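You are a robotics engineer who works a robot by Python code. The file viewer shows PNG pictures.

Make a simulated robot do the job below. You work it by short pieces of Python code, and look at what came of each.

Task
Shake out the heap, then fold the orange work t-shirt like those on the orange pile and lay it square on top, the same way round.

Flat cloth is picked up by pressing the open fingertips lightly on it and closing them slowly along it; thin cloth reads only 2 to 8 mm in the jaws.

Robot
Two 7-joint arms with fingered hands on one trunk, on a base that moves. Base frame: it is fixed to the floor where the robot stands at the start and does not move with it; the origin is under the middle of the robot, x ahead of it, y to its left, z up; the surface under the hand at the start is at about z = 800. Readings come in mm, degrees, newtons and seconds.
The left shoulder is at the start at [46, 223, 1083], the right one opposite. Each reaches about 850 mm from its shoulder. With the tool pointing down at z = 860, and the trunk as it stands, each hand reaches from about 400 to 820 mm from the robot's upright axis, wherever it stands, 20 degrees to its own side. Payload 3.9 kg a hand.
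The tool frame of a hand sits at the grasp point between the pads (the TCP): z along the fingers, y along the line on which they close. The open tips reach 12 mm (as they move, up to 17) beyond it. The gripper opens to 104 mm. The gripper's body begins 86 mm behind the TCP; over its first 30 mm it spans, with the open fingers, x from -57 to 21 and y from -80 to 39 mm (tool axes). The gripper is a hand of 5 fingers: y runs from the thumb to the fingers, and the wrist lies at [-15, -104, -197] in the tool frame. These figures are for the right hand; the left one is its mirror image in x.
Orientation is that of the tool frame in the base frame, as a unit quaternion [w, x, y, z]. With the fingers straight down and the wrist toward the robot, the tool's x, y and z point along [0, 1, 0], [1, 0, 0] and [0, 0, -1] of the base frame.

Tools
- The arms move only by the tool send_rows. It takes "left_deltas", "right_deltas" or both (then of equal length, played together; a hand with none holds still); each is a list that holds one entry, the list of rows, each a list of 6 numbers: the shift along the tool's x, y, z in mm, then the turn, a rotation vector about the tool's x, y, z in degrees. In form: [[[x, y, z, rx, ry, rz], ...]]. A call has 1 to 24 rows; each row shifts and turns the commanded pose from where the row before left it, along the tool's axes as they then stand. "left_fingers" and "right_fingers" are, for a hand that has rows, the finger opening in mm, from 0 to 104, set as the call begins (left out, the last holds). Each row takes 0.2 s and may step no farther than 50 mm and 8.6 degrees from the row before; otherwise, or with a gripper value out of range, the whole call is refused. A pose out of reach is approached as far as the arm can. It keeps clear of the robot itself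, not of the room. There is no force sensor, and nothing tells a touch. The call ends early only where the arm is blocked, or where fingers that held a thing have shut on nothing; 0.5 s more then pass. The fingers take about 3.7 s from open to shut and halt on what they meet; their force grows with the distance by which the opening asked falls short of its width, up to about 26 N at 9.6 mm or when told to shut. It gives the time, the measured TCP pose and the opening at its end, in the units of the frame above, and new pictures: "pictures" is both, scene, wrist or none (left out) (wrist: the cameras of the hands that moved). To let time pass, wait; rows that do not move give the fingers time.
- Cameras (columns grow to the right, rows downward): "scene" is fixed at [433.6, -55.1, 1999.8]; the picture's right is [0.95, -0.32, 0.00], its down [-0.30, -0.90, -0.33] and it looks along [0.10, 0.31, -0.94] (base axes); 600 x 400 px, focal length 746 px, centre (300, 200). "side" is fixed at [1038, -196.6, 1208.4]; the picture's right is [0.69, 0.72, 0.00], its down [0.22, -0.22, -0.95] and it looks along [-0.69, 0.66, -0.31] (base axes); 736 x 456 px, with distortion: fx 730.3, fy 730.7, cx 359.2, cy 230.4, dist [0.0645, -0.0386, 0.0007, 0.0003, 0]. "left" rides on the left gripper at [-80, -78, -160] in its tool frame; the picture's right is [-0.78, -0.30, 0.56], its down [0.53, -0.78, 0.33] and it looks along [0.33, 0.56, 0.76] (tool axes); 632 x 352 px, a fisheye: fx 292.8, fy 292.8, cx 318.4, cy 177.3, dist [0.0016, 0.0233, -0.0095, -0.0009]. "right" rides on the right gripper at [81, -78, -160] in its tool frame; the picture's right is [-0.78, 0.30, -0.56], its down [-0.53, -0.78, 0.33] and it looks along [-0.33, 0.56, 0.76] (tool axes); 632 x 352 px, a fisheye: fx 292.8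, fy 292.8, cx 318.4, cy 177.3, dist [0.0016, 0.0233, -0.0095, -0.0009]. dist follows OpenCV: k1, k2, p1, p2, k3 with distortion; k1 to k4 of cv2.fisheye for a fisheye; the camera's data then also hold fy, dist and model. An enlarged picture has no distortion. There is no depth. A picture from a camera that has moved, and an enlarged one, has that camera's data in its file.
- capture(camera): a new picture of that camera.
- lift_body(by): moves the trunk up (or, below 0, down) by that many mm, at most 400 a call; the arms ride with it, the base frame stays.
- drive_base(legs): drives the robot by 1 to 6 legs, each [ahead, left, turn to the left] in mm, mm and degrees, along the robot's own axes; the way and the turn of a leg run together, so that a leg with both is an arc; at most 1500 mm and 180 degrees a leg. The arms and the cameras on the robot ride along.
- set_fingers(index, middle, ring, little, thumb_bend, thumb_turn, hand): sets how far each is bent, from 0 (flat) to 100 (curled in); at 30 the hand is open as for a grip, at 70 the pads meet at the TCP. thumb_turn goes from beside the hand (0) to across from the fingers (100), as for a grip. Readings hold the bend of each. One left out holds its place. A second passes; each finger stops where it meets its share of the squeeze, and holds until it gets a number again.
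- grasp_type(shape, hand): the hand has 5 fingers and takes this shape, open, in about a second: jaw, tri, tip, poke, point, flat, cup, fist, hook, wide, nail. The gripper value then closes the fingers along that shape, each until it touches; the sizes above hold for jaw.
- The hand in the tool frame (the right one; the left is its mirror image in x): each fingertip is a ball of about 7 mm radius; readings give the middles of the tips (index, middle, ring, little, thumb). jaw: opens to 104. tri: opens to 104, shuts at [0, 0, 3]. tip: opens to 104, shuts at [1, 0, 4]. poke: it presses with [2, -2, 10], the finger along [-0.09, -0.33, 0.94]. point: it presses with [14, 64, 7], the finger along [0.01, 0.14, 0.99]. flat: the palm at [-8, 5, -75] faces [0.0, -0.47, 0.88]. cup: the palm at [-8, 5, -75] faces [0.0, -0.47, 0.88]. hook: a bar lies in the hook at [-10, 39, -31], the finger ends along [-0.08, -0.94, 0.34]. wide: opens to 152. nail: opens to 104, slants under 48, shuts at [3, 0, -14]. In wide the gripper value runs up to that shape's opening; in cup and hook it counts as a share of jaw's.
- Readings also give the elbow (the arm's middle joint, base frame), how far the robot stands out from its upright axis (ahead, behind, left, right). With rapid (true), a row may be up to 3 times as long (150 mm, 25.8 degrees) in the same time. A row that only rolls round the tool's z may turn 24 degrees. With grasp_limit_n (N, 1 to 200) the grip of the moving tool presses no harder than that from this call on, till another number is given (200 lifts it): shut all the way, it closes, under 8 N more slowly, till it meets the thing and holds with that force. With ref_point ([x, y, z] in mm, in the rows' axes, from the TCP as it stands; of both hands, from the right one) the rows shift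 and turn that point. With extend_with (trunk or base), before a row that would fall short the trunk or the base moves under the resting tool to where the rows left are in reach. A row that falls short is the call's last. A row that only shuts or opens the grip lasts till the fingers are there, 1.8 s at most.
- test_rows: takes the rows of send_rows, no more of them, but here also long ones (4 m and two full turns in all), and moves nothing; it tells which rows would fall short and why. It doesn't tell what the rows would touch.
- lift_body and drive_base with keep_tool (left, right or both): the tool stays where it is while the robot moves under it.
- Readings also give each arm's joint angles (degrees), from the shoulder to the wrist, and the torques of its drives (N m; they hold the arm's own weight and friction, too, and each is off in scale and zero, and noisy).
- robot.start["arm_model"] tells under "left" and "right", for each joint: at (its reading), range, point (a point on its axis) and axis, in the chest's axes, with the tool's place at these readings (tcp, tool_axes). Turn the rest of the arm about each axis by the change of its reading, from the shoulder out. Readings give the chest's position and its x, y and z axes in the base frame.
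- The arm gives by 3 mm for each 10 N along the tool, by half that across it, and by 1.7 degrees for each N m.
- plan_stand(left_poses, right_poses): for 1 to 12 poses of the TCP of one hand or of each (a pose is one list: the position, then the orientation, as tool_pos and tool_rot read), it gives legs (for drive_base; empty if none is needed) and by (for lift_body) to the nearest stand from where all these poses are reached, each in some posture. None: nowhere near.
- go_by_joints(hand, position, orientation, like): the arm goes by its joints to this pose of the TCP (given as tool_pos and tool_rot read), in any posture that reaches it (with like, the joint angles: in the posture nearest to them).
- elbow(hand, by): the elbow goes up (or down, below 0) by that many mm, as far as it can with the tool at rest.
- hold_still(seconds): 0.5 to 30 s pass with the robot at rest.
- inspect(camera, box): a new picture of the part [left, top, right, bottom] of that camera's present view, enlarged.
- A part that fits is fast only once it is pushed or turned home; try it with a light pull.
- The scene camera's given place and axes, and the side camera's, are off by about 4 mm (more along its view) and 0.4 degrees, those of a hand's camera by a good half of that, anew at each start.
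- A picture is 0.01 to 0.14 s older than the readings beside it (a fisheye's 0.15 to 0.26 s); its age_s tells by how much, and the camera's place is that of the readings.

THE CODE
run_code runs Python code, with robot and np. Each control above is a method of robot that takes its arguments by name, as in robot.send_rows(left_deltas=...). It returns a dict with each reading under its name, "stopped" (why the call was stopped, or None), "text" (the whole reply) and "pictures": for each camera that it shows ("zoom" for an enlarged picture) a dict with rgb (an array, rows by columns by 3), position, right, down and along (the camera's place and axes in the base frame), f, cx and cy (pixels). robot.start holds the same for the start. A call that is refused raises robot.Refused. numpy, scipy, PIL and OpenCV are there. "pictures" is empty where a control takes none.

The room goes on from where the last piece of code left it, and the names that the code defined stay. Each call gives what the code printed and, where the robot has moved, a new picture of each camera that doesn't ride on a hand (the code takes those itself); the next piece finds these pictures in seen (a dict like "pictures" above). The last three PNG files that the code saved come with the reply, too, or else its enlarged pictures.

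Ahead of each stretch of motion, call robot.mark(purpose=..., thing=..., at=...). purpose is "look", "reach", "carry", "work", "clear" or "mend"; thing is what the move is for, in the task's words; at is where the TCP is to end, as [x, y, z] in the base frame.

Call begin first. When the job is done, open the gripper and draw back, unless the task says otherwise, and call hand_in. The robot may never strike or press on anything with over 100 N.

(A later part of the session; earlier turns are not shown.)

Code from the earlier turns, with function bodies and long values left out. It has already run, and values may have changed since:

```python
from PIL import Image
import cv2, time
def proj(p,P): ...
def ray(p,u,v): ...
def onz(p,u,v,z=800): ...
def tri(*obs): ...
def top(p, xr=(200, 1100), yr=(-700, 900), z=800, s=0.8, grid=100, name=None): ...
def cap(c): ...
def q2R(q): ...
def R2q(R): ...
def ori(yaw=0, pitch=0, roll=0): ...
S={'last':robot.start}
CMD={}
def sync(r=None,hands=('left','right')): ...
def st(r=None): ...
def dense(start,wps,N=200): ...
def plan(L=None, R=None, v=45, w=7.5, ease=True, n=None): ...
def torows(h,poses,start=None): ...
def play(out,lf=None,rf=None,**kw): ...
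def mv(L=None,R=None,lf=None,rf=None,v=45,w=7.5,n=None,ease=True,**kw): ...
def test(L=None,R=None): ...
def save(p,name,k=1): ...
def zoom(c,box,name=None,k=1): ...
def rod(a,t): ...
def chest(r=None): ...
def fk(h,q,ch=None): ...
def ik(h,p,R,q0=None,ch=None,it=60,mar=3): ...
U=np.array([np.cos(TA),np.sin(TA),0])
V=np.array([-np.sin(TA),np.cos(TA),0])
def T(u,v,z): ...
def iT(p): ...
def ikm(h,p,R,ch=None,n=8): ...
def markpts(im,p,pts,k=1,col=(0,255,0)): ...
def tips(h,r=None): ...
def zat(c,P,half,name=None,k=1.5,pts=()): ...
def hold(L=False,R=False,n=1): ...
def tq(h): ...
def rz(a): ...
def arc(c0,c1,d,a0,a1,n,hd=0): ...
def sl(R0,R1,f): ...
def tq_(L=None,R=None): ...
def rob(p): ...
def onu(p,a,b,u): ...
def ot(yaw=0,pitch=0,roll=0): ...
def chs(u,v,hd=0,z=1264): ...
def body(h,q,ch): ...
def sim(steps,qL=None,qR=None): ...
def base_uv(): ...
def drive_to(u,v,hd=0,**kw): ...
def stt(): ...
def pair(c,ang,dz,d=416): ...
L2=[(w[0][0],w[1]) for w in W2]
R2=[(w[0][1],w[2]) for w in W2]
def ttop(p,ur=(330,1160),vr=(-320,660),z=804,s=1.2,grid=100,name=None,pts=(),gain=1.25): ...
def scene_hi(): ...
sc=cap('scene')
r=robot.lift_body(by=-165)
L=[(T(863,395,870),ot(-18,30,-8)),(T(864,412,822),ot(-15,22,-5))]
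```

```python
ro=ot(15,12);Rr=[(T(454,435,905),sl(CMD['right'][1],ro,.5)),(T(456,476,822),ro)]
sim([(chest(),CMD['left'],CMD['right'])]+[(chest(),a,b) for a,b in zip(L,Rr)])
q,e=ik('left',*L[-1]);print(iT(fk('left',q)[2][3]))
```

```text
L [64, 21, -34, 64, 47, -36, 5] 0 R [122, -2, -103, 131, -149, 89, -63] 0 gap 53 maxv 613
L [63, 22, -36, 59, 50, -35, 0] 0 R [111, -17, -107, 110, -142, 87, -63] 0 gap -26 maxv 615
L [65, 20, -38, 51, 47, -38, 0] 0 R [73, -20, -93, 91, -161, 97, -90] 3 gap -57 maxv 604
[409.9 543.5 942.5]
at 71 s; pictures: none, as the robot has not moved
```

```python
for q0 in ([85,25,-90,64,100,-30,0],[100,15,-120,64,130,-30,0],[110,5,-140,64,150,-30,0]):
    q,e=ik('left',*CMD['left'],q0=q0);print(q.round(),iT(fk('left',q)[2][3]))
    for ro in (ot(15,12),ot(40,35)):
        Rr=[(T(454,435,905),sl(CMD['right'][1],ro,.5)),(T(456,476,822),ro)]
        sim([(chest(),a,b) for a,b in zip(L,Rr)],qL=q)
```

```text
[ 88.  33. -87.  64.  52. -15.  44.] [ 417.7  607.5 1050. ]
L [88, 32, -95, 59, 61, -12, 38] 0 R [111, -17, -107, 110, -142, 87, -63] 0 gap 6 maxv 662
L [89, 28, -102, 51, 76, -15, 27] 0 R [73, -20, -93, 91, -161, 97, -90] 3 gap 21 maxv 640
L [88, 32, -95, 59, 61, -12, 38] 0 R [114, -15, -116, 117, -161, 82, -56] 0 gap 51 maxv 662
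L [89, 28, -102, 51, 76, -15, 27] 0 R [106, -20, -121, 104, -161, 71, -61] 29 gap 70 maxv 640
[ 114.   22. -144.   64.  130.   14.   11.] [ 435.1  556.6 1168.2]
L [107, 23, -141, 59, 123, 9, 13] 0 R [111, -17, -107, 110, -142, 87, -63] 0 gap 22 maxv 620
L [102, 21, -137, 51, 119, -1, 13] 0 R [73, -20, -93, 91, -161, 97, -90] 3 gap 30 maxv 610
L [107, 23, -141, 59, 123, 9, 13] 0 R [114, -15, -116, 117, -161, 82, -56] 0 gap 63 maxv 620
L [102, 21, -137, 51, 119, -1, 13] 0 R [106, -20, -121, 104, -161, 71, -61] 29 gap 89 maxv 610
[ 111.   25. -137.   64.  138.   11.   -3.] [ 432.8  570.  1155.2]
L [105, 25, -134, 59, 133, 6, -3] 0 R [111, -17, -107, 110, -142, 87, -63] 0 gap 20 maxv 632
L [102, 21, -138, 51, 134, -1, -2] 0 R [73, -20, -93, 91, -161, 97, -90] 3 gap 30 maxv 610
L [105, 25, -134, 59, 133, 6, -3] 0 R [114, -15, -116, 117, -161, 82, -56] 0 gap 62 maxv 632
L [102, 21, -138, 51, 134, -1, -2] 0 R [106, -20, -121, 104, -161, 71, -61] 29 gap 89 maxv 610
at 71 s; pictures: none, as the robot has not moved
```

```python
robot.mark(purpose='carry',thing='t-shirt: lay it flat, face down, on the table',at=L[-1][0].round().tolist())
r=robot.elbow(hand='left',by=160);S['last']=r;stt()
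ro=ot(30,22);Rr=[(T(454,435,905),sl(CMD['right'][1],ro,.5)),(T(456,474,824),ro)]
t=tq_(L=L,R=Rr);print(t)
if t.startswith('every'):
    mv(L=L,R=Rr,v=25,w=6);stt()
    ttop(scene_hi(),name='a.png');save(cap('right'),'b.png',1.6)
```

```text
t 73.3 None base [ 91.1 223.5  -0.4] chest z 1096.4
  left [860.9 369.3 925.1] w 0.0 elb [ 422.  604. 1097.] q [99, 32, -108, 65, 31, -9, 81] err [-0.3 -0.7  0.6]
  right [452.1 367.7 995.5] w 0.0 elb [ 430.   28. 1228.] q [122, -2, -103, 131, -149, 90, -63] err [ 0.2 -0.7  0.1]
every row is in reach
t 75.6 None base [ 91.1 223.5  -0.4] chest z 1097.4
  left [863.9 411.8 822.5] w 0.0 elb [ 445.  549. 1109.] q [102, 21, -138, 52, 42, 0, 91] err [-0.1 -0.2  0.5]
  right [456.9 473.3 824.3] w 0.0 elb [ 436.  102. 1025.] q [85, -15, -105, 101, -164, 83, -82] err [ 1.  -0.5  0.3]
at 76 s; pictures: scene, side, a.png, b.png
```

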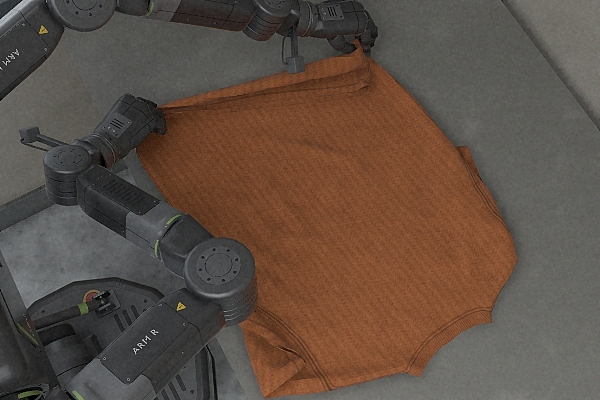

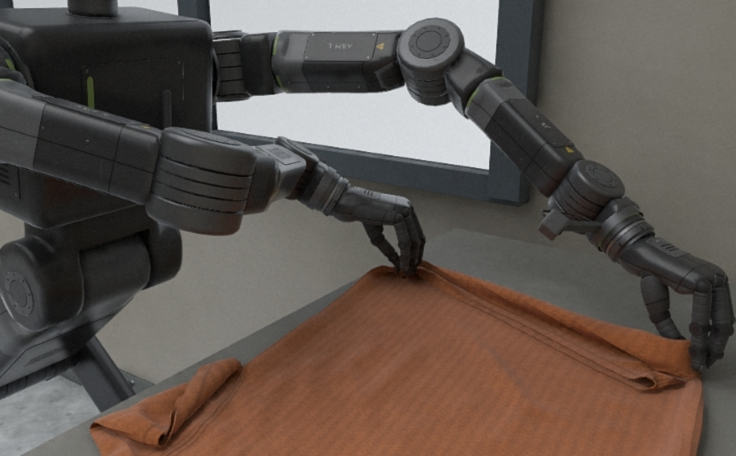

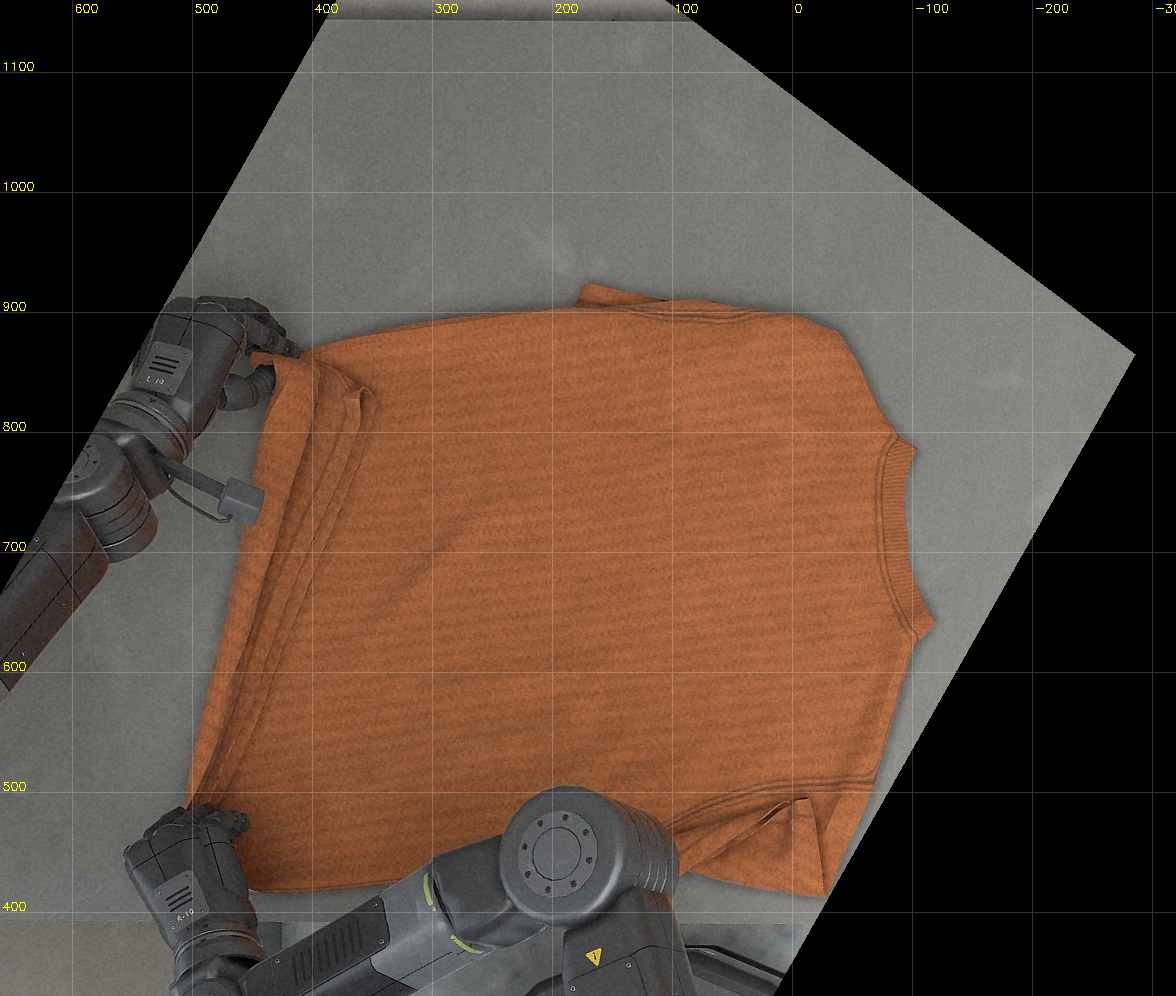

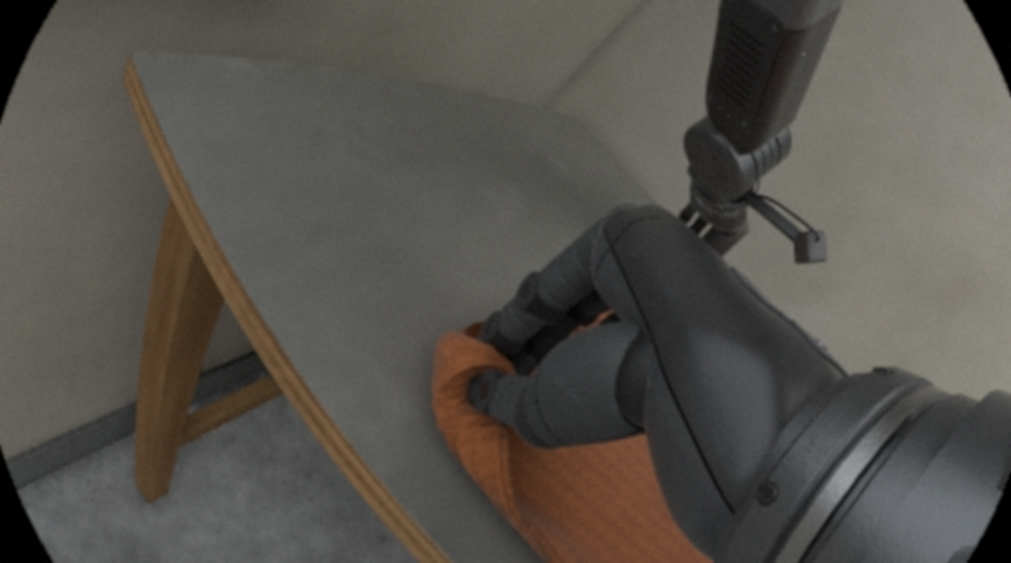

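```python
PRt=cap('right');print('leg foot',iT(onz(PRt,152/1.6,498/1.6,0)))
robot.mark(purpose='clear',thing='t-shirt hem',at=T(850,430,930).round().tolist())
play(hold(L=True,R=True,n=1),lf=44,rf=44)
L=[(T(866,418,850),None),(T(850,440,930),ot(-10,20,0))];Rr=[(T(456,470,855),None),(T(500,330,960),ot(30,22))]
print(tq_(L=L,R=Rr))
mv(L=L,R=Rr,v=[20,40]);stt()
ttop(scene_hi(),name='a.png');zat('left',T(830,380,810),90,'b.png');zoom('side',[300,220,736,456],'c.png',1.7)
```

```text
leg foot [455.1 663.9   0. ]
left hand would fall short: row 2 (row 2: joint 3 at its end (1 is at the shoulder); short by 71.0 mm and 6.0 degrees; another posture of the arm reac
!! 7, 30.8, -12.0], [-0.3, -28.9, 2.4]]
right_joint angles: [84.8, -14.8, -105.3, 100.9, -163.5, 83.5, -82.6]
right_joint torques: [11.05, -2.72, 8.76, -0.64, -0.53, -0.28, -0.52]
right_elbow: [409.0, 183.0, 1025.0]
left joints allow a turn about the tool's z of: [30.0, -80.0]
right joints allow a turn about the tool's z of: [30.0, -80.0]
trunk travel left (down, up): [-214.0, 178.0]
robot x, y, heading: [46.8, 236.8, 10.6]
stands out: [830.0, 410.0, 400.0, 290.0]
chest position: [50.6, 239.9, 1097.4]
chest axes: [[0.9757, 0.186, -0.1159], [-0.1874, 0.9823, -0.0017], [0.1135, 0.0234, 0.9933]]
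stopped in row 1 (right hand): the held thing left the tool; the commanded pose is now the measured one
t 77.9 stopped in row 1 (right hand): the held thing left the tool; the commanded pose is now the measured one base [ 91.1 223.5  -0.4] chest z 1097.4
  left [864.2 411.9 823.3] w 44.6 elb [ 446.  548. 1110.] q [102, 20, -139, 52, 42, 0, 91] err [0. 0. 0.]
  right [456.2 473.5 825.1] w 43.9 elb [ 436.  102. 1025.] q [85, -15, -105, 101, -164, 84, -83] err [0. 0. 0.]
at 78 s; pictures: scene, side, a.png, b.png, c.png
```

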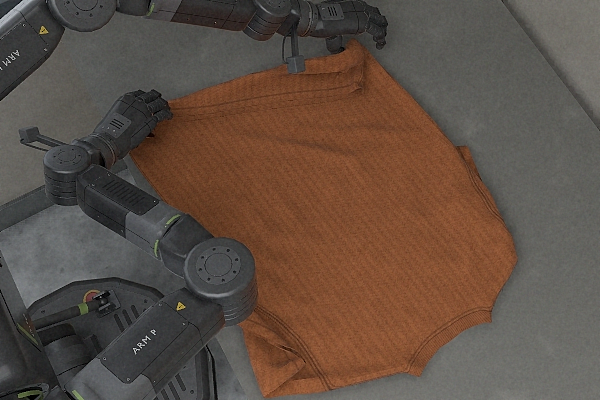

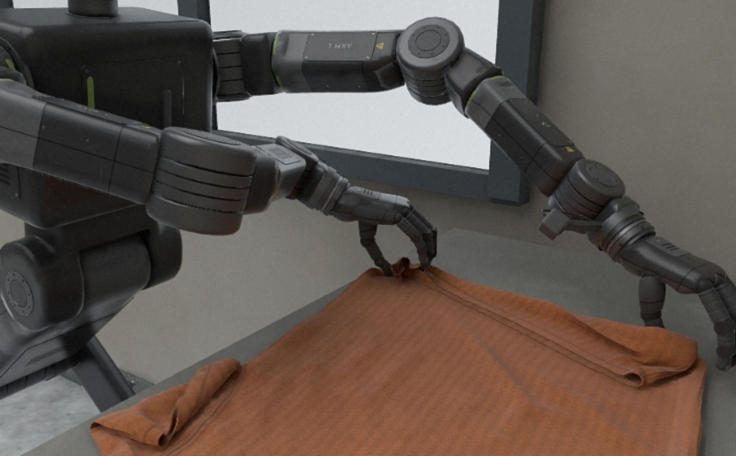

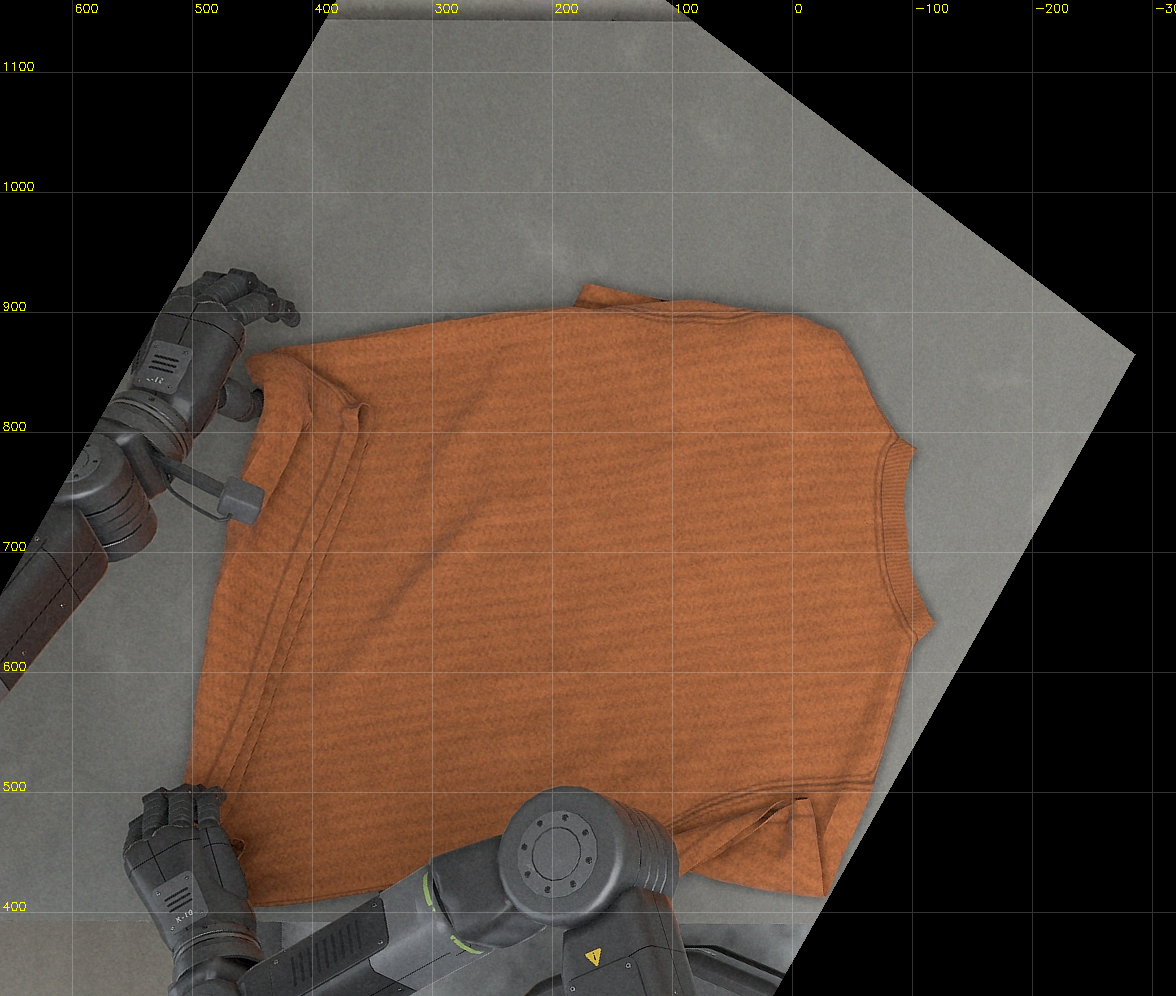

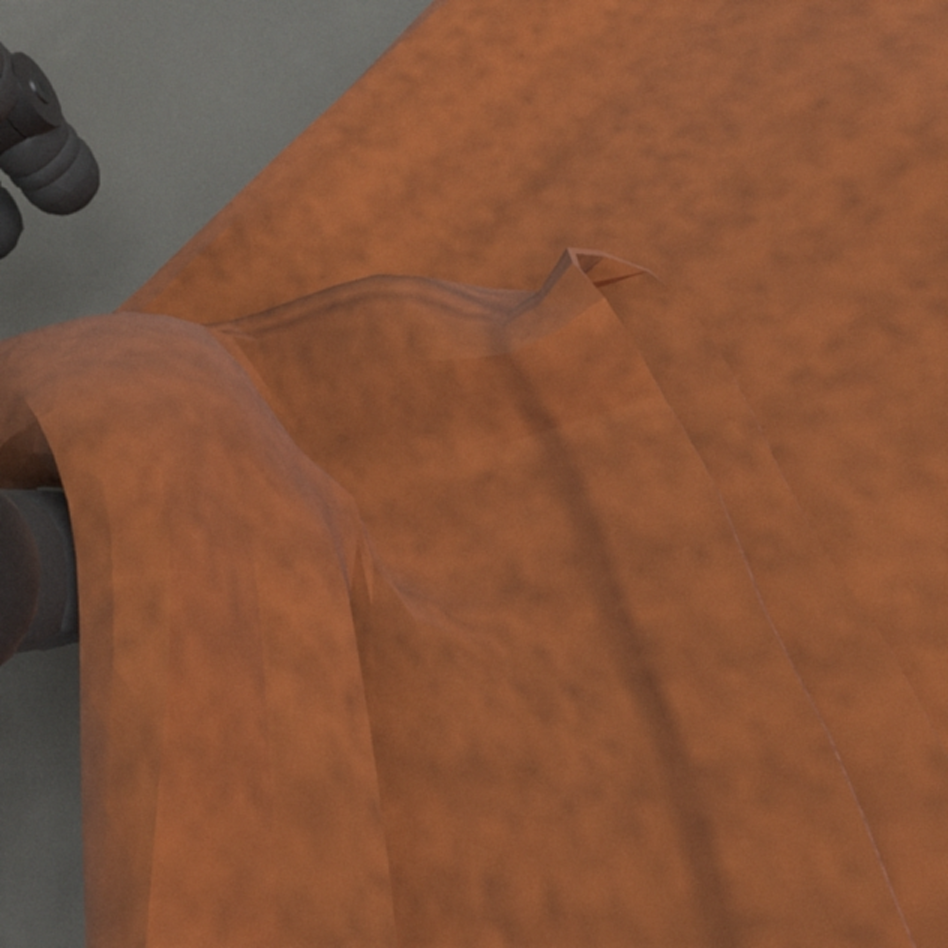

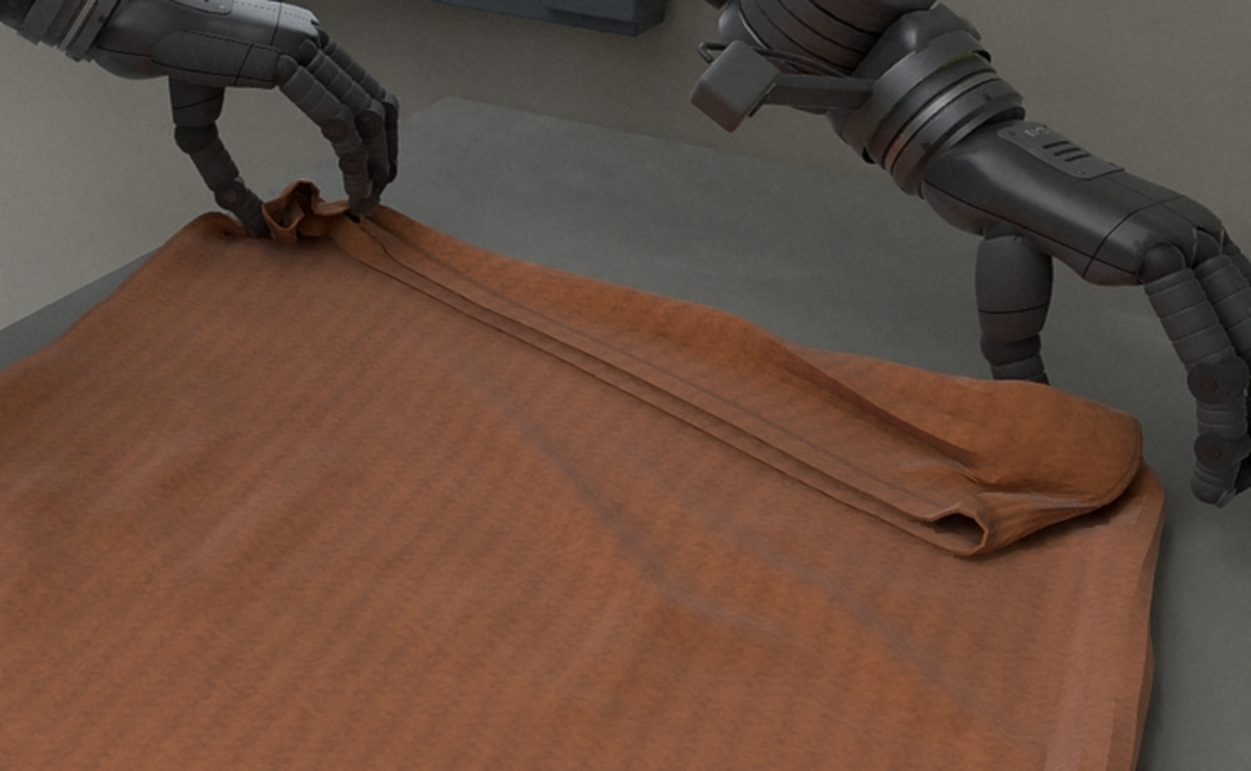

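```python
Zl=zat('left',T(830,380,810),90);Zs=zoom('side',[300,220,736,456])
X=tri((Zl,570/1.5,250/1.5),(Zs,975/1.7,516/1.7));print(iT(X[0]),X[1])
X=tri((Zl,657/1.5,277/1.5),(Zs,970/1.7,556/1.7));print(iT(X[0]),X[1])
X=tri((Zl,600/1.5,290/1.5),(Zs,925/1.7,522/1.7));print(iT(X[0]),X[1])
Rr=[(T(456,470,860),None),(T(520,250,980),ot(25,22)),(T(620,20,980),ot(10,20))]
print(tq_(R=Rr))
for o in [ot(-15,22,-5),ot(-15,10,0),ot(-25,10),ot(-10,0)]:
    print(tq_(L=[(T(860,412,860),None),(T(825,365,860),o),(T(825,365,822),o),(T(850,440,900),o),(T(880,530,830),o)]))
```

```text
[823.3 350.6 821.3] [1.1, 1.1]
[824.  343.2 807.8] [0.1, 0.1]
[811.4 349.2 818.3] [7.1, 7.1]
every row is in reach
every row is in reach
left hand would fall short: row 5 (row 5: the arm is stretched; short by 9.0 mm and 0.0 degrees; the last pose is in reach with the trunk moved by -15
left hand would fall short: row 5 (row 5: the arm is stretched; short by 40.0 mm and 0.0 degrees; the last pose is in reach with the trunk moved by -1
left hand would fall short: row 5 (row 5: the arm is stretched; short by 64.0 mm and 0.0 degrees; the last pose is in reach with the trunk moved by -2
at 78 s; pictures: scene, side, 164_zoom.png, 165_zoom.png
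```

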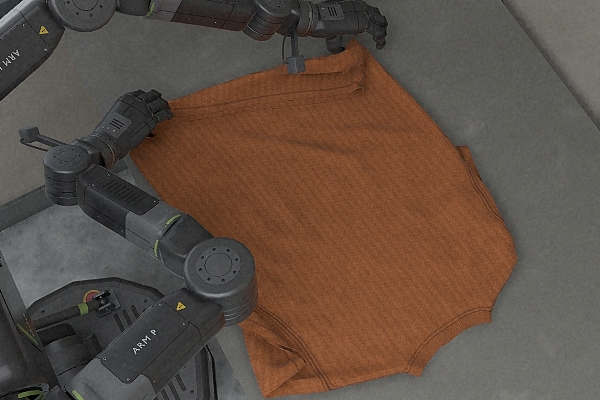

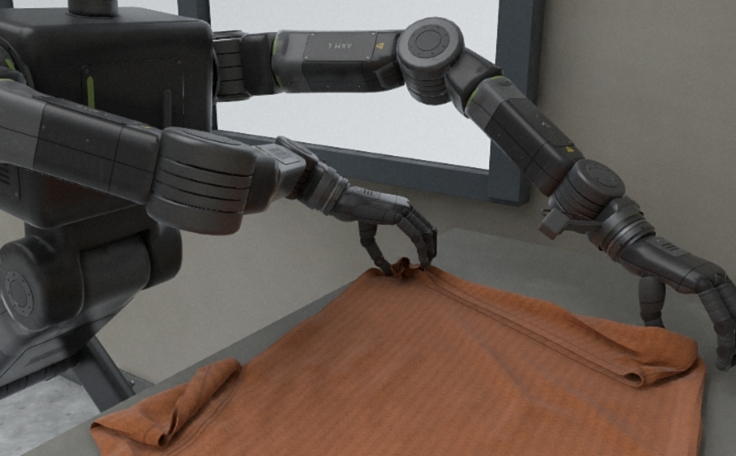

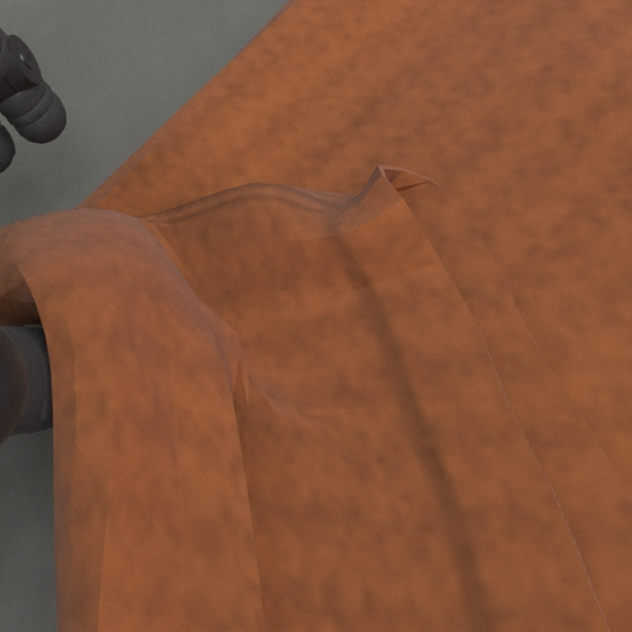

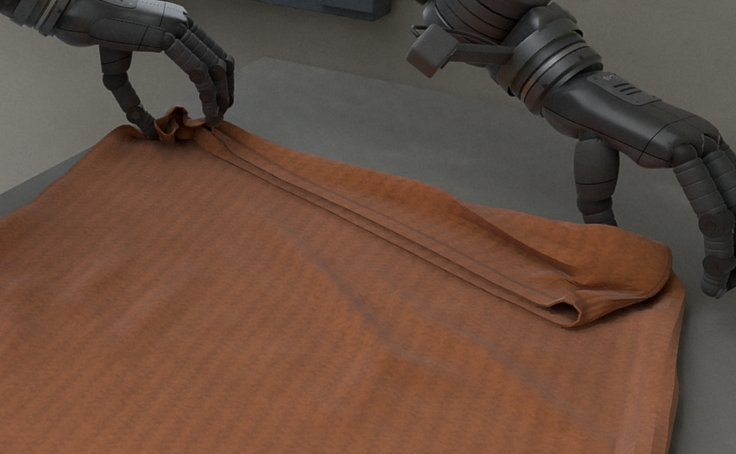

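```python
robot.mark(purpose='reach',thing='t-shirt: folded-back far hem corner',at=T(816,360,819).round().tolist())
L=[(T(860,416,862),None),(T(830,378,866),ot(-12,10,0)),(T(816,360,845),ot(-10,3,3))]
Rr=[(T(456,470,862),None),(T(520,250,960),ot(25,22)),(T(600,-120,960),ot(5,20))]
t=tq_(L=L,R=Rr);print(t)
if t.startswith('every'):
    mv(L=L,R=Rr,v=[20,45,45],lf=30);stt()
    tp=tips('left');g=tp.copy();g[:,2]-=26
    ttop(scene_hi(),name='a.png');zat('left',T(820,360,815),70,'b.png',pts=g);zoom('side',[300,220,736,456],'c.png',1.7)
```

```text
every row is in reach
t 83.3 None base [ 91.1 223.5  -0.4] chest z 1096.8
  left [816.1 358.5 845.2] w 30.2 elb [ 451.  526. 1131.] q [105, 17, -123, 57, 86, -37, 40] err [ 0.4 -1.5  0.2]
  right [ 600.7 -120.3  958.6] w 44.3 elb [ 187. -323. 1089.] q [89, 84, -78, 123, -127, 48, -132] err [ 0.7 -0.2 -1.4]
at 83 s; pictures: scene, side, a.png, b.png, c.png
```

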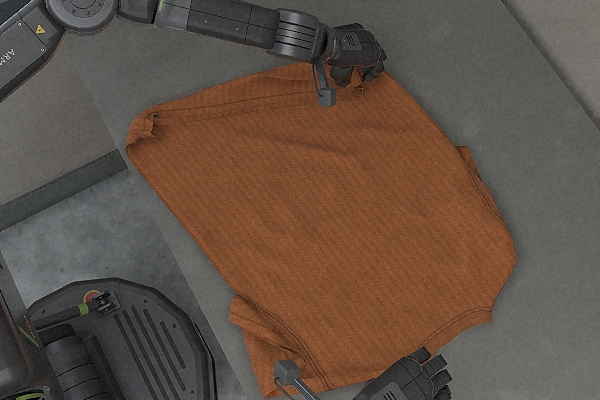

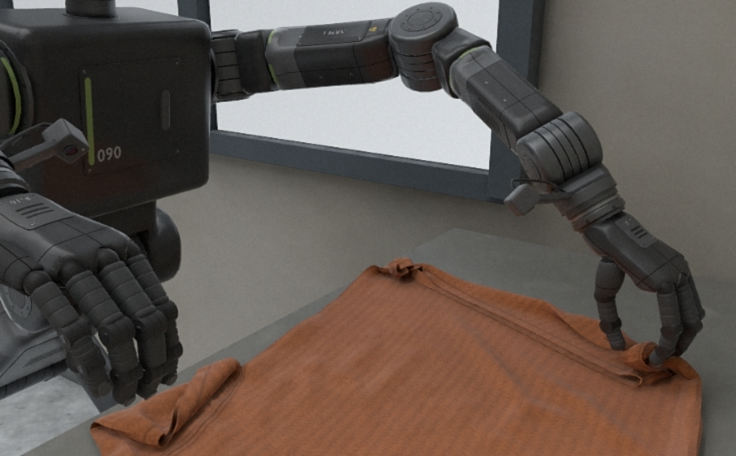

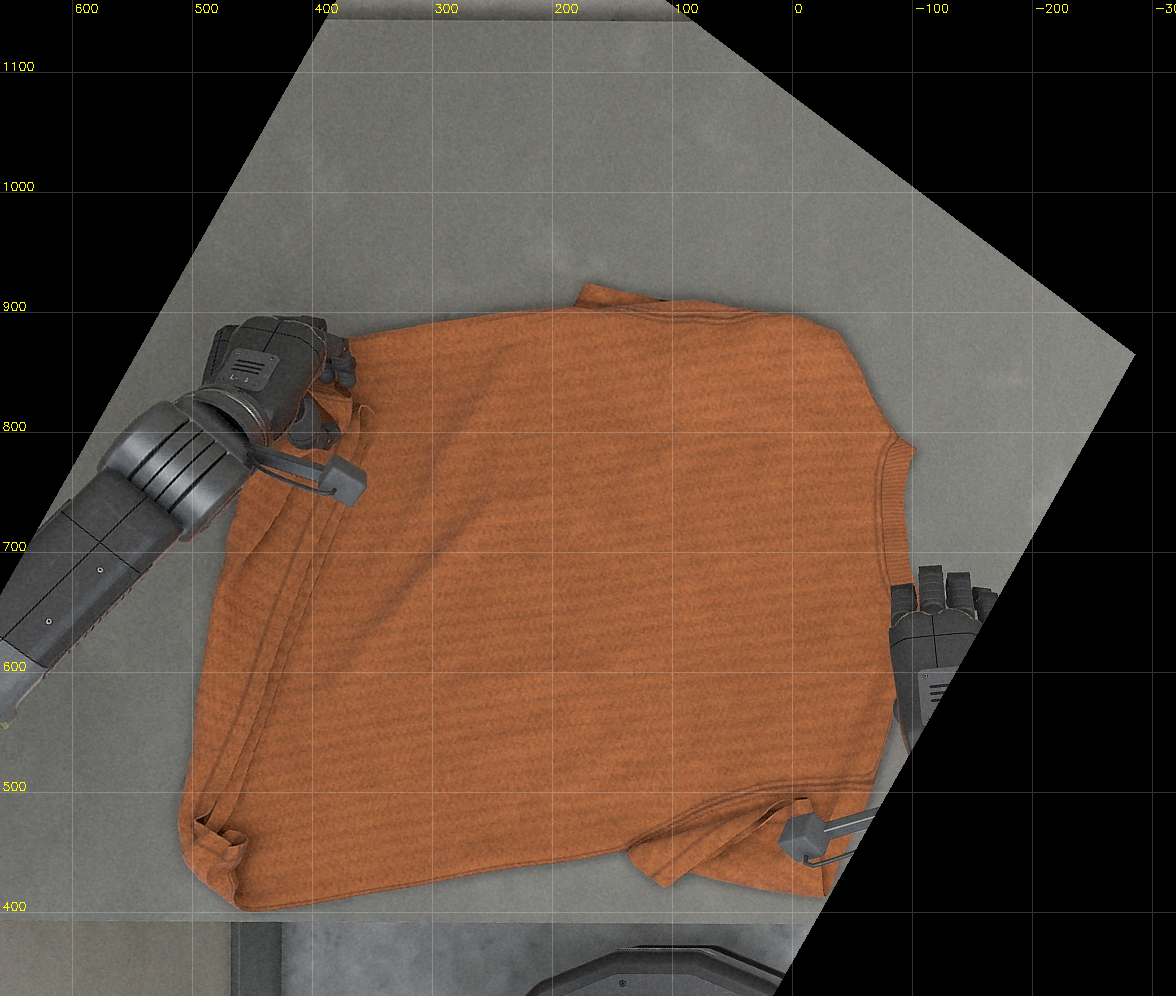

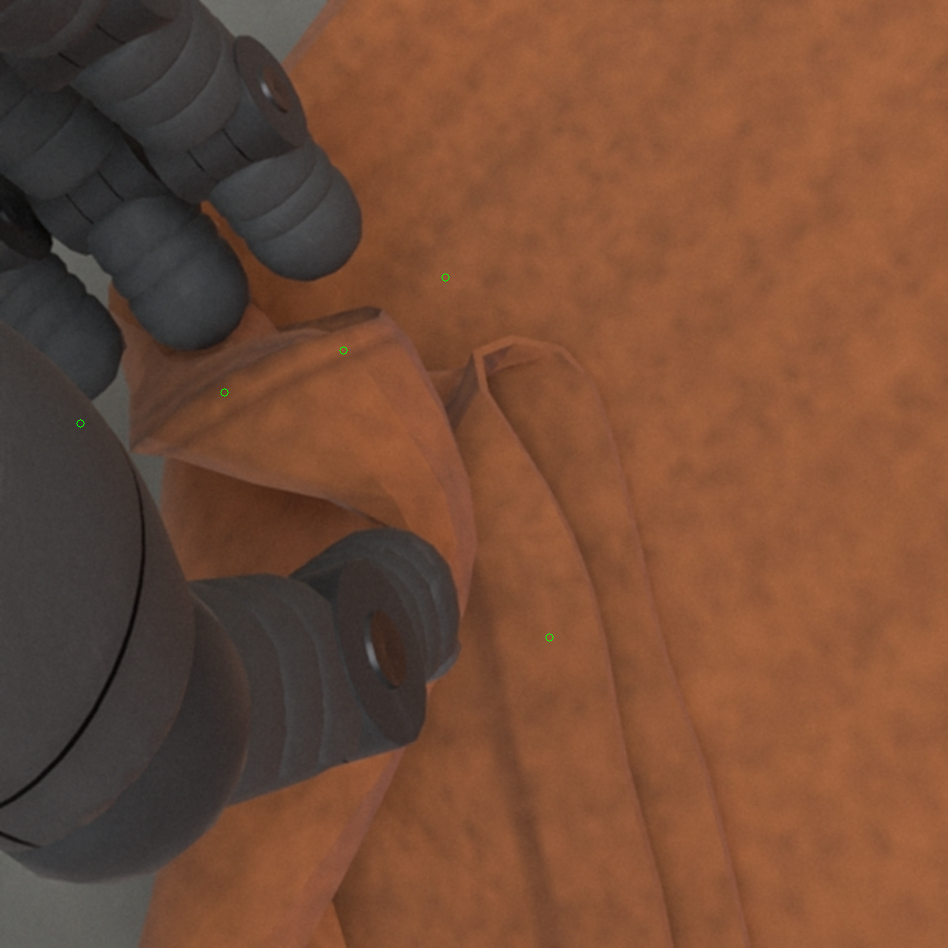

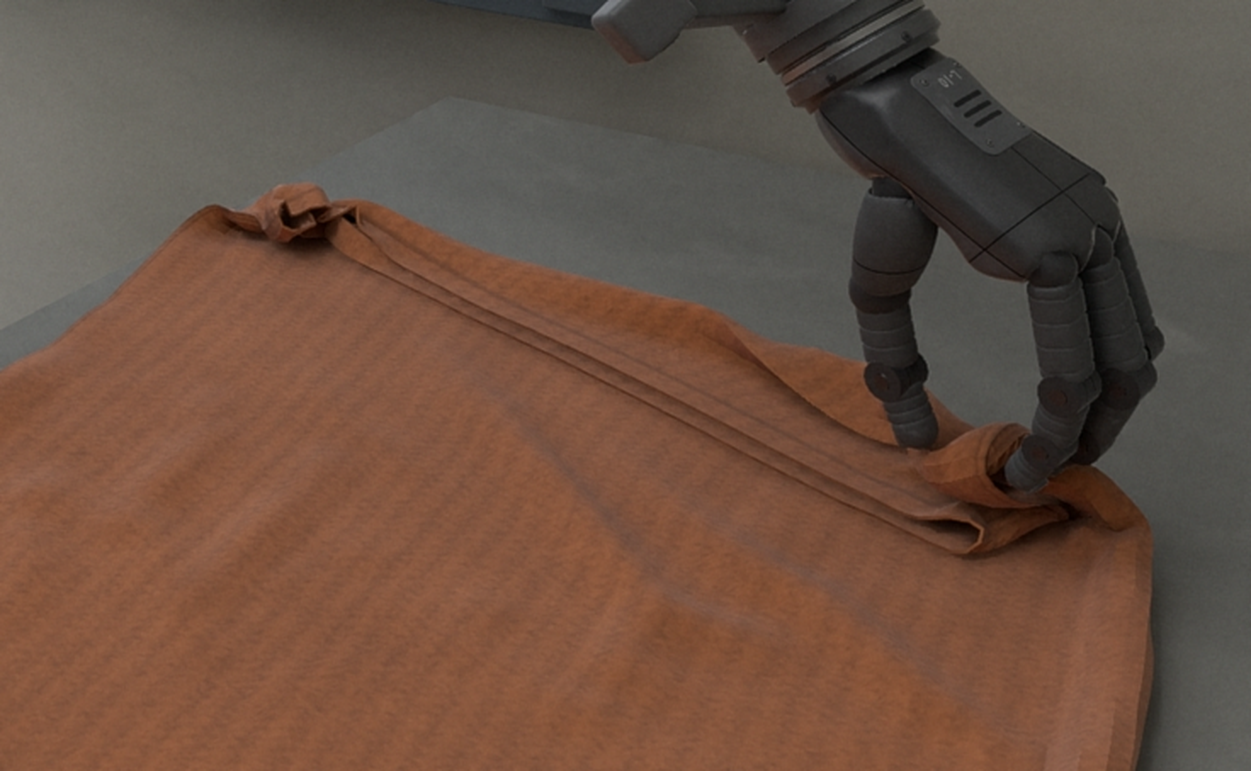

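```python
o=ot(-10,3,18)
L=[(T(816,364,872),None),(T(815,332,862),o),(T(815,336,835),None),(T(815,351,819),None)]
t=tq_(L=L);print(t)
if t.startswith('every'):
    mv(L=L,v=[25,25,20,12]);stt()
    zat('left',T(820,360,815),70,'b.png');zoom('side',[560,300,736,420],'c.png',1.5)
```

```text
every row is in reach
t 85.3 None base [ 91.1 223.5  -0.4] chest z 1097.5
  left [815.  349.5 818.7] w 30.2 elb [ 459.  494. 1104.] q [100, 12, -118, 55, 65, -48, 47] err [ 0.2 -1.5 -0.3]
  right [ 601.2 -120.4  959. ] w 44.3 elb [ 188. -323. 1090.] q [89, 84, -79, 122, -127, 48, -132] err [ 1.2 -0.2 -1. ]
at 85 s; pictures: scene, side, b.png, c.png
```

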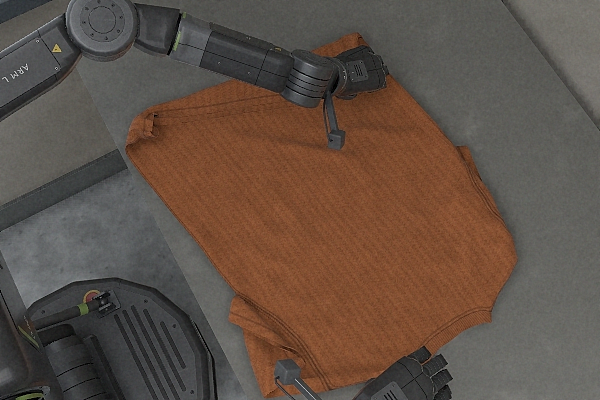

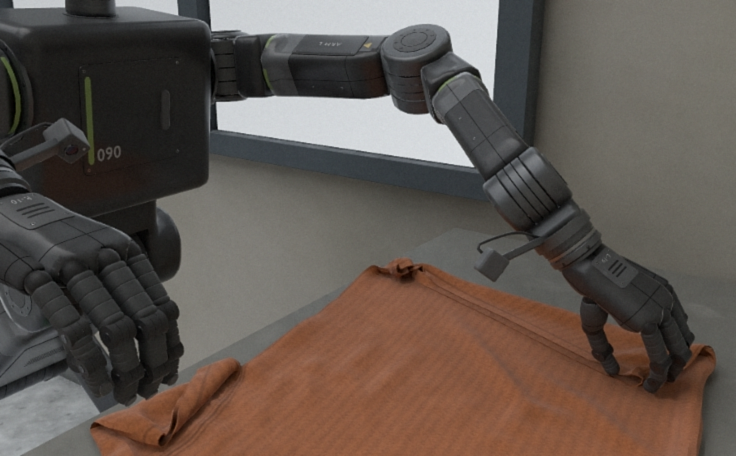

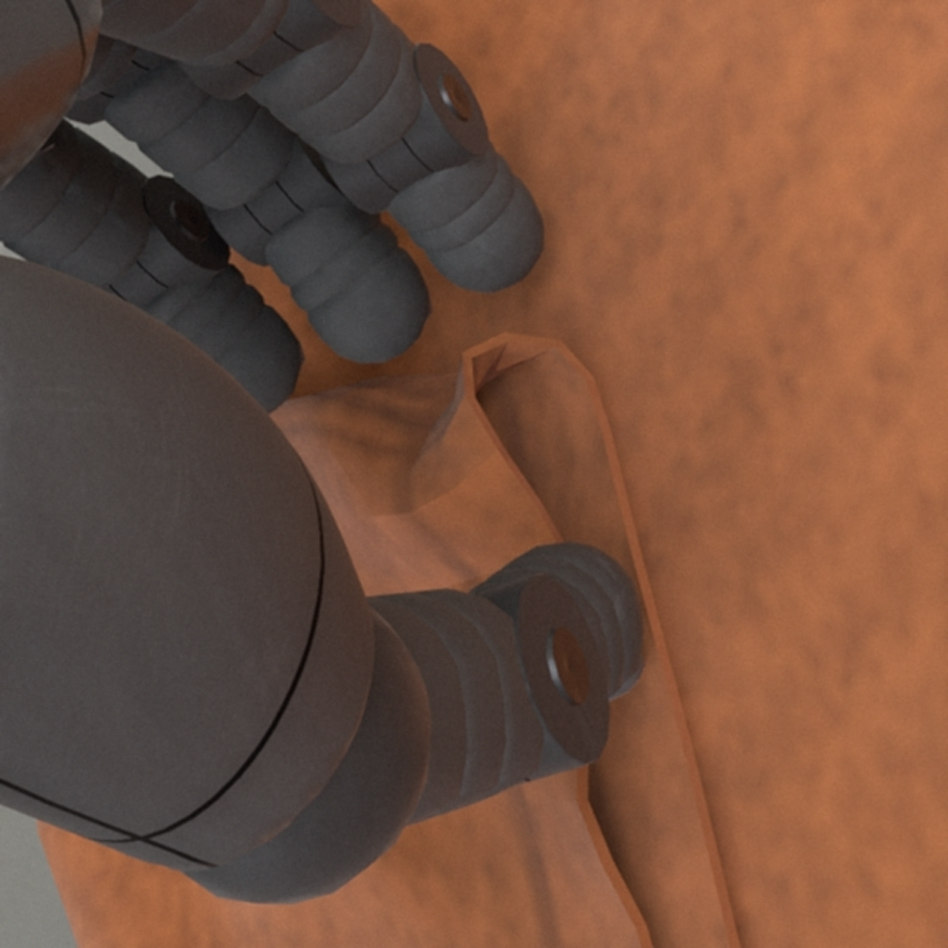

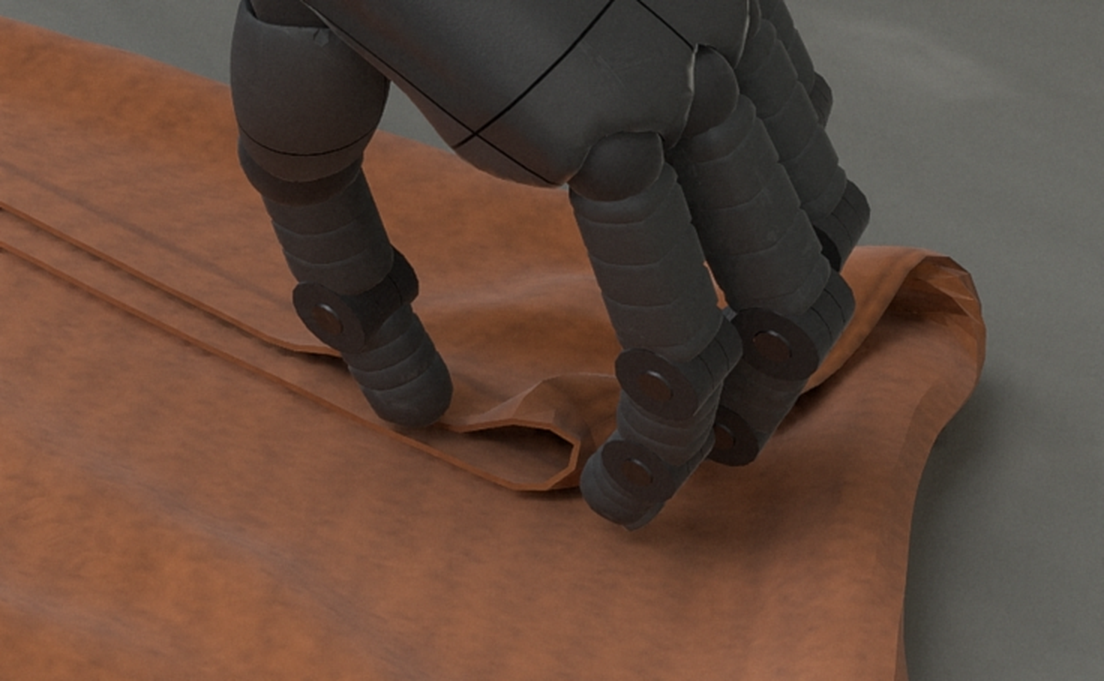

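```python
mv(L=[(T(815,355,828),ot(-10,3,12)),(T(815,362,818.5),ot(-10,3,8))],v=8,ease=False)
play(hold(L=True,n=1),lf=0);stt()
robot.mark(purpose='work',thing='t-shirt: turn the hem out flat',at=T(850,430,900).round().tolist())
mv(L=[(T(825,378,862),ot(-10,8,-5)),(T(850,430,895),ot(-10,15,-22))],v=20);stt()
zat('left',CMD['left'][0],90,'b.png');zoom('side',[500,200,736,420],'c.png',1.5)
```

```text
t 88.5 None base [ 91.1 223.5  -0.4] chest z 1097.5
  left [814.9 360.5 819. ] w 0.0 elb [ 452.  525. 1098.] q [99, 17, -113, 56, 71, -43, 42] err [ 0.1 -1.5  0.5]
  right [ 601.2 -120.3  959. ] w 44.3 elb [ 188. -323. 1090.] q [89, 84, -79, 122, -127, 48, -132] err [ 1.2 -0.1 -1. ]
t 90.3 None base [ 91.1 223.5  -0.4] chest z 1096.6
  left [850.  429.4 895.6] w 0.0 elb [ 419.  606. 1070.] q [92, 33, -91, 51, 102, -31, 11] err [ 0.2 -0.6  0.6]
  right [ 601.3 -119.9  959.2] w 44.3 elb [ 188. -323. 1089.] q [89, 84, -78, 122, -127, 48, -133] err [ 1.2  0.3 -0.8]
at 91 s; pictures: scene, side, b.png, c.png
```

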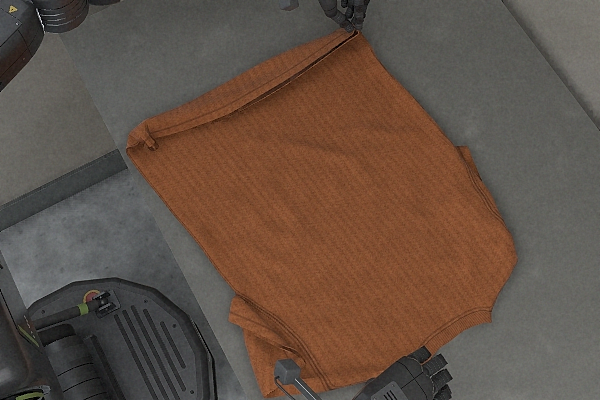

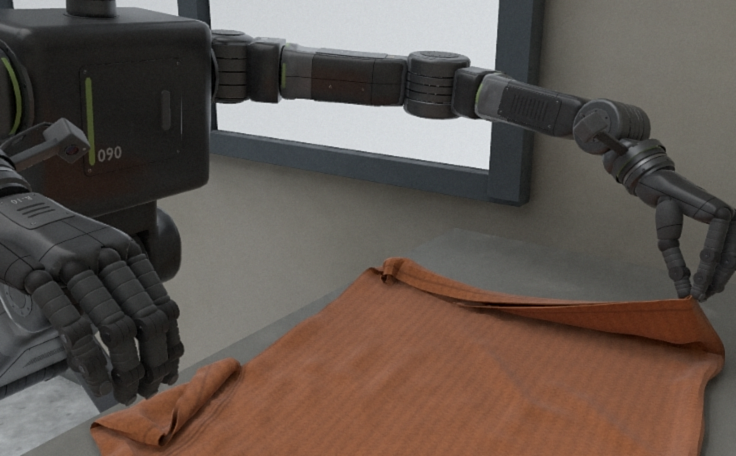

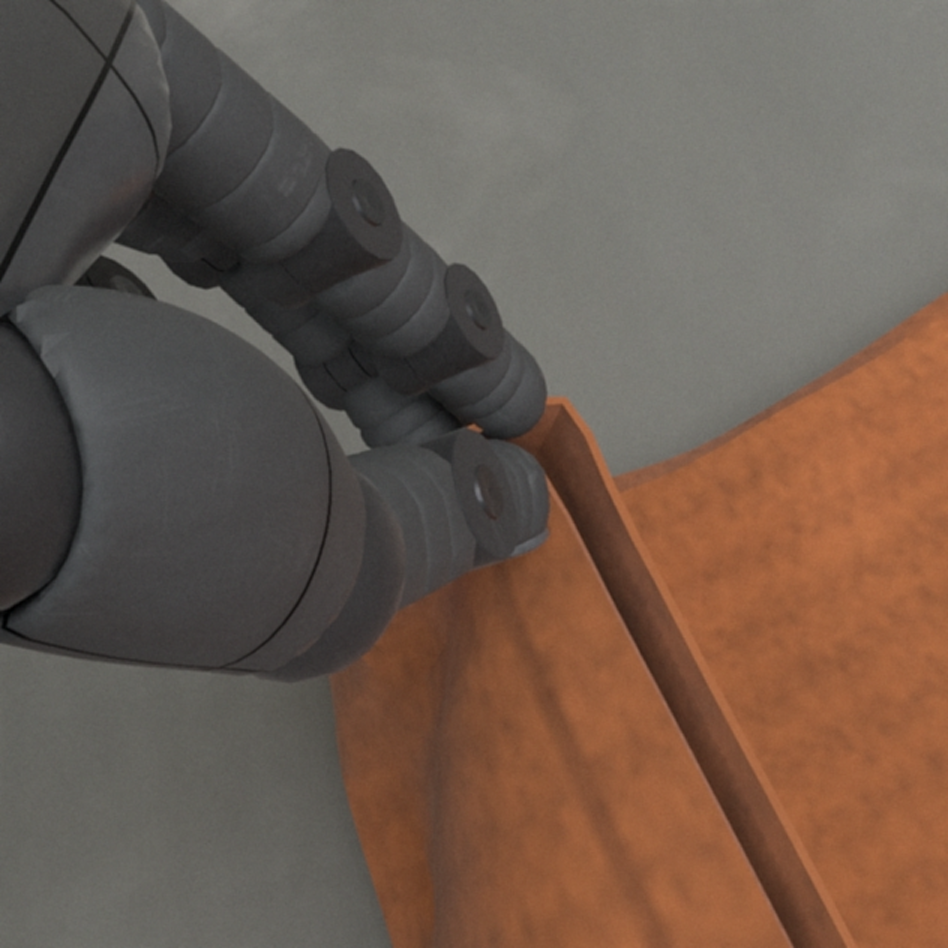

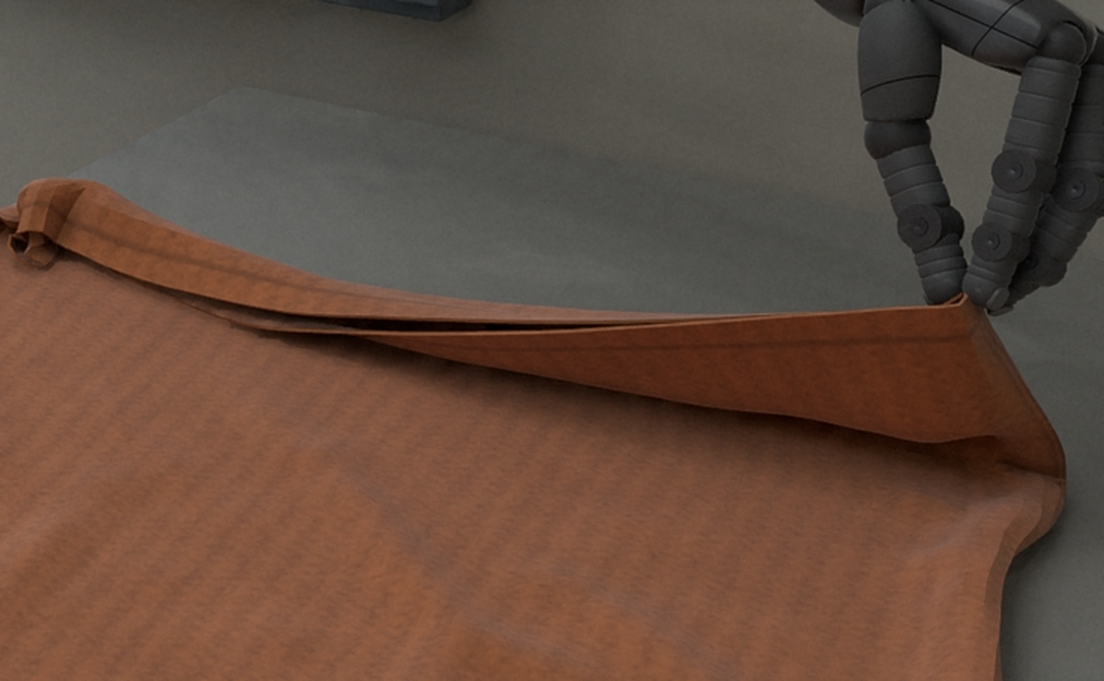

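```python
sd=cap('side')
def onv(p,a,b,v):
    o,d=ray(p,a,b);return iT(o+d*(v-o@V)/(d@V))
for n,(a,b) in dict(waist=(182,255),waistbot=(170,282),chest=(210,180),link=(100,335),link2=(135,392)).items():print(n,[onv(sd,a,b,v).round().tolist() for v in (223,300,400)])
```

```text
waist [[261.0, 223.0, 875.0], [171.0, 300.0, 833.0], [54.0, 400.0, 778.0]]
waistbot [[232.0, 223.0, 829.0], [139.0, 300.0, 782.0], [17.0, 400.0, 720.0]]
chest [[324.0, 223.0, 986.0], [241.0, 300.0, 959.0], [134.0, 400.0, 922.0]]
link [[59.0, 223.0, 701.0], [-57.0, 300.0, 638.0], [-207.0, 400.0, 555.0]]
link2 [[131.0, 223.0, 626.0], [25.0, 300.0, 552.0], [-114.0, 400.0, 458.0]]
at 91 s; pictures: none, as the robot has not moved
```

```python
robot.mark(purpose='work',thing='t-shirt: turn the hem out flat',at=T(885,552,846).round().tolist())
drive_to(210,135,keep_tool='left');stt();print(S['last']['stands out'])
for o in (ot(0,15,-50),ot(10,10,-45),ot(0,10,-35)):
    L=[(T(872,500,885),sl(CMD['left'][1],o,.6)),(T(884,548,846),o)]
    print(tq_(L=L));sim([(chest(),a,CMD['right']) for a in L])
```

```text
base [210.6 141.4   0.4] None 94.5
t 94.5 None base [210.6 141.4   0.4] chest z 1097.1
  left [848.4 429.  895.4] w 0.0 elb [ 430.  635. 1084.] q [94, 60, -96, 84, 94, -27, 22] err [0. 0. 0.]
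  right [ 721.4 -203.7  959.6] w 44.3 elb [ 310. -410. 1090.] q [89, 83, -79, 122, -127, 48, -132] err [0. 0. 0.]
[680.0, 410.0, 560.0, 610.0]
every row is in reach
L [79, 59, -78, 65, 129, -32, -8] 0 R [89, 83, -79, 122, -127, 49, -132] 0 gap 326 maxv 690
L [69, 52, -66, 43, 145, -42, -24] 0 R [89, 83, -79, 122, -127, 49, -132] 0 gap 326 maxv 731
every row is in reach
L [84, 61, -86, 70, 118, -27, 6] 0 R [89, 83, -79, 122, -127, 49, -132] 0 gap 326 maxv 694
L [73, 57, -75, 55, 133, -30, -6] 0 R [89, 83, -79, 122, -127, 49, -132] 0 gap 326 maxv 705
every row is in reach
L [86, 59, -86, 66, 118, -33, -1] 0 R [89, 83, -79, 122, -127, 49, -132] 0 gap 326 maxv 688
L [78, 53, -78, 48, 130, -40, -16] 0 R [89, 83, -79, 122, -127, 49, -132] 0 gap 326 maxv 709
at 95 s; pictures: scene, side
```

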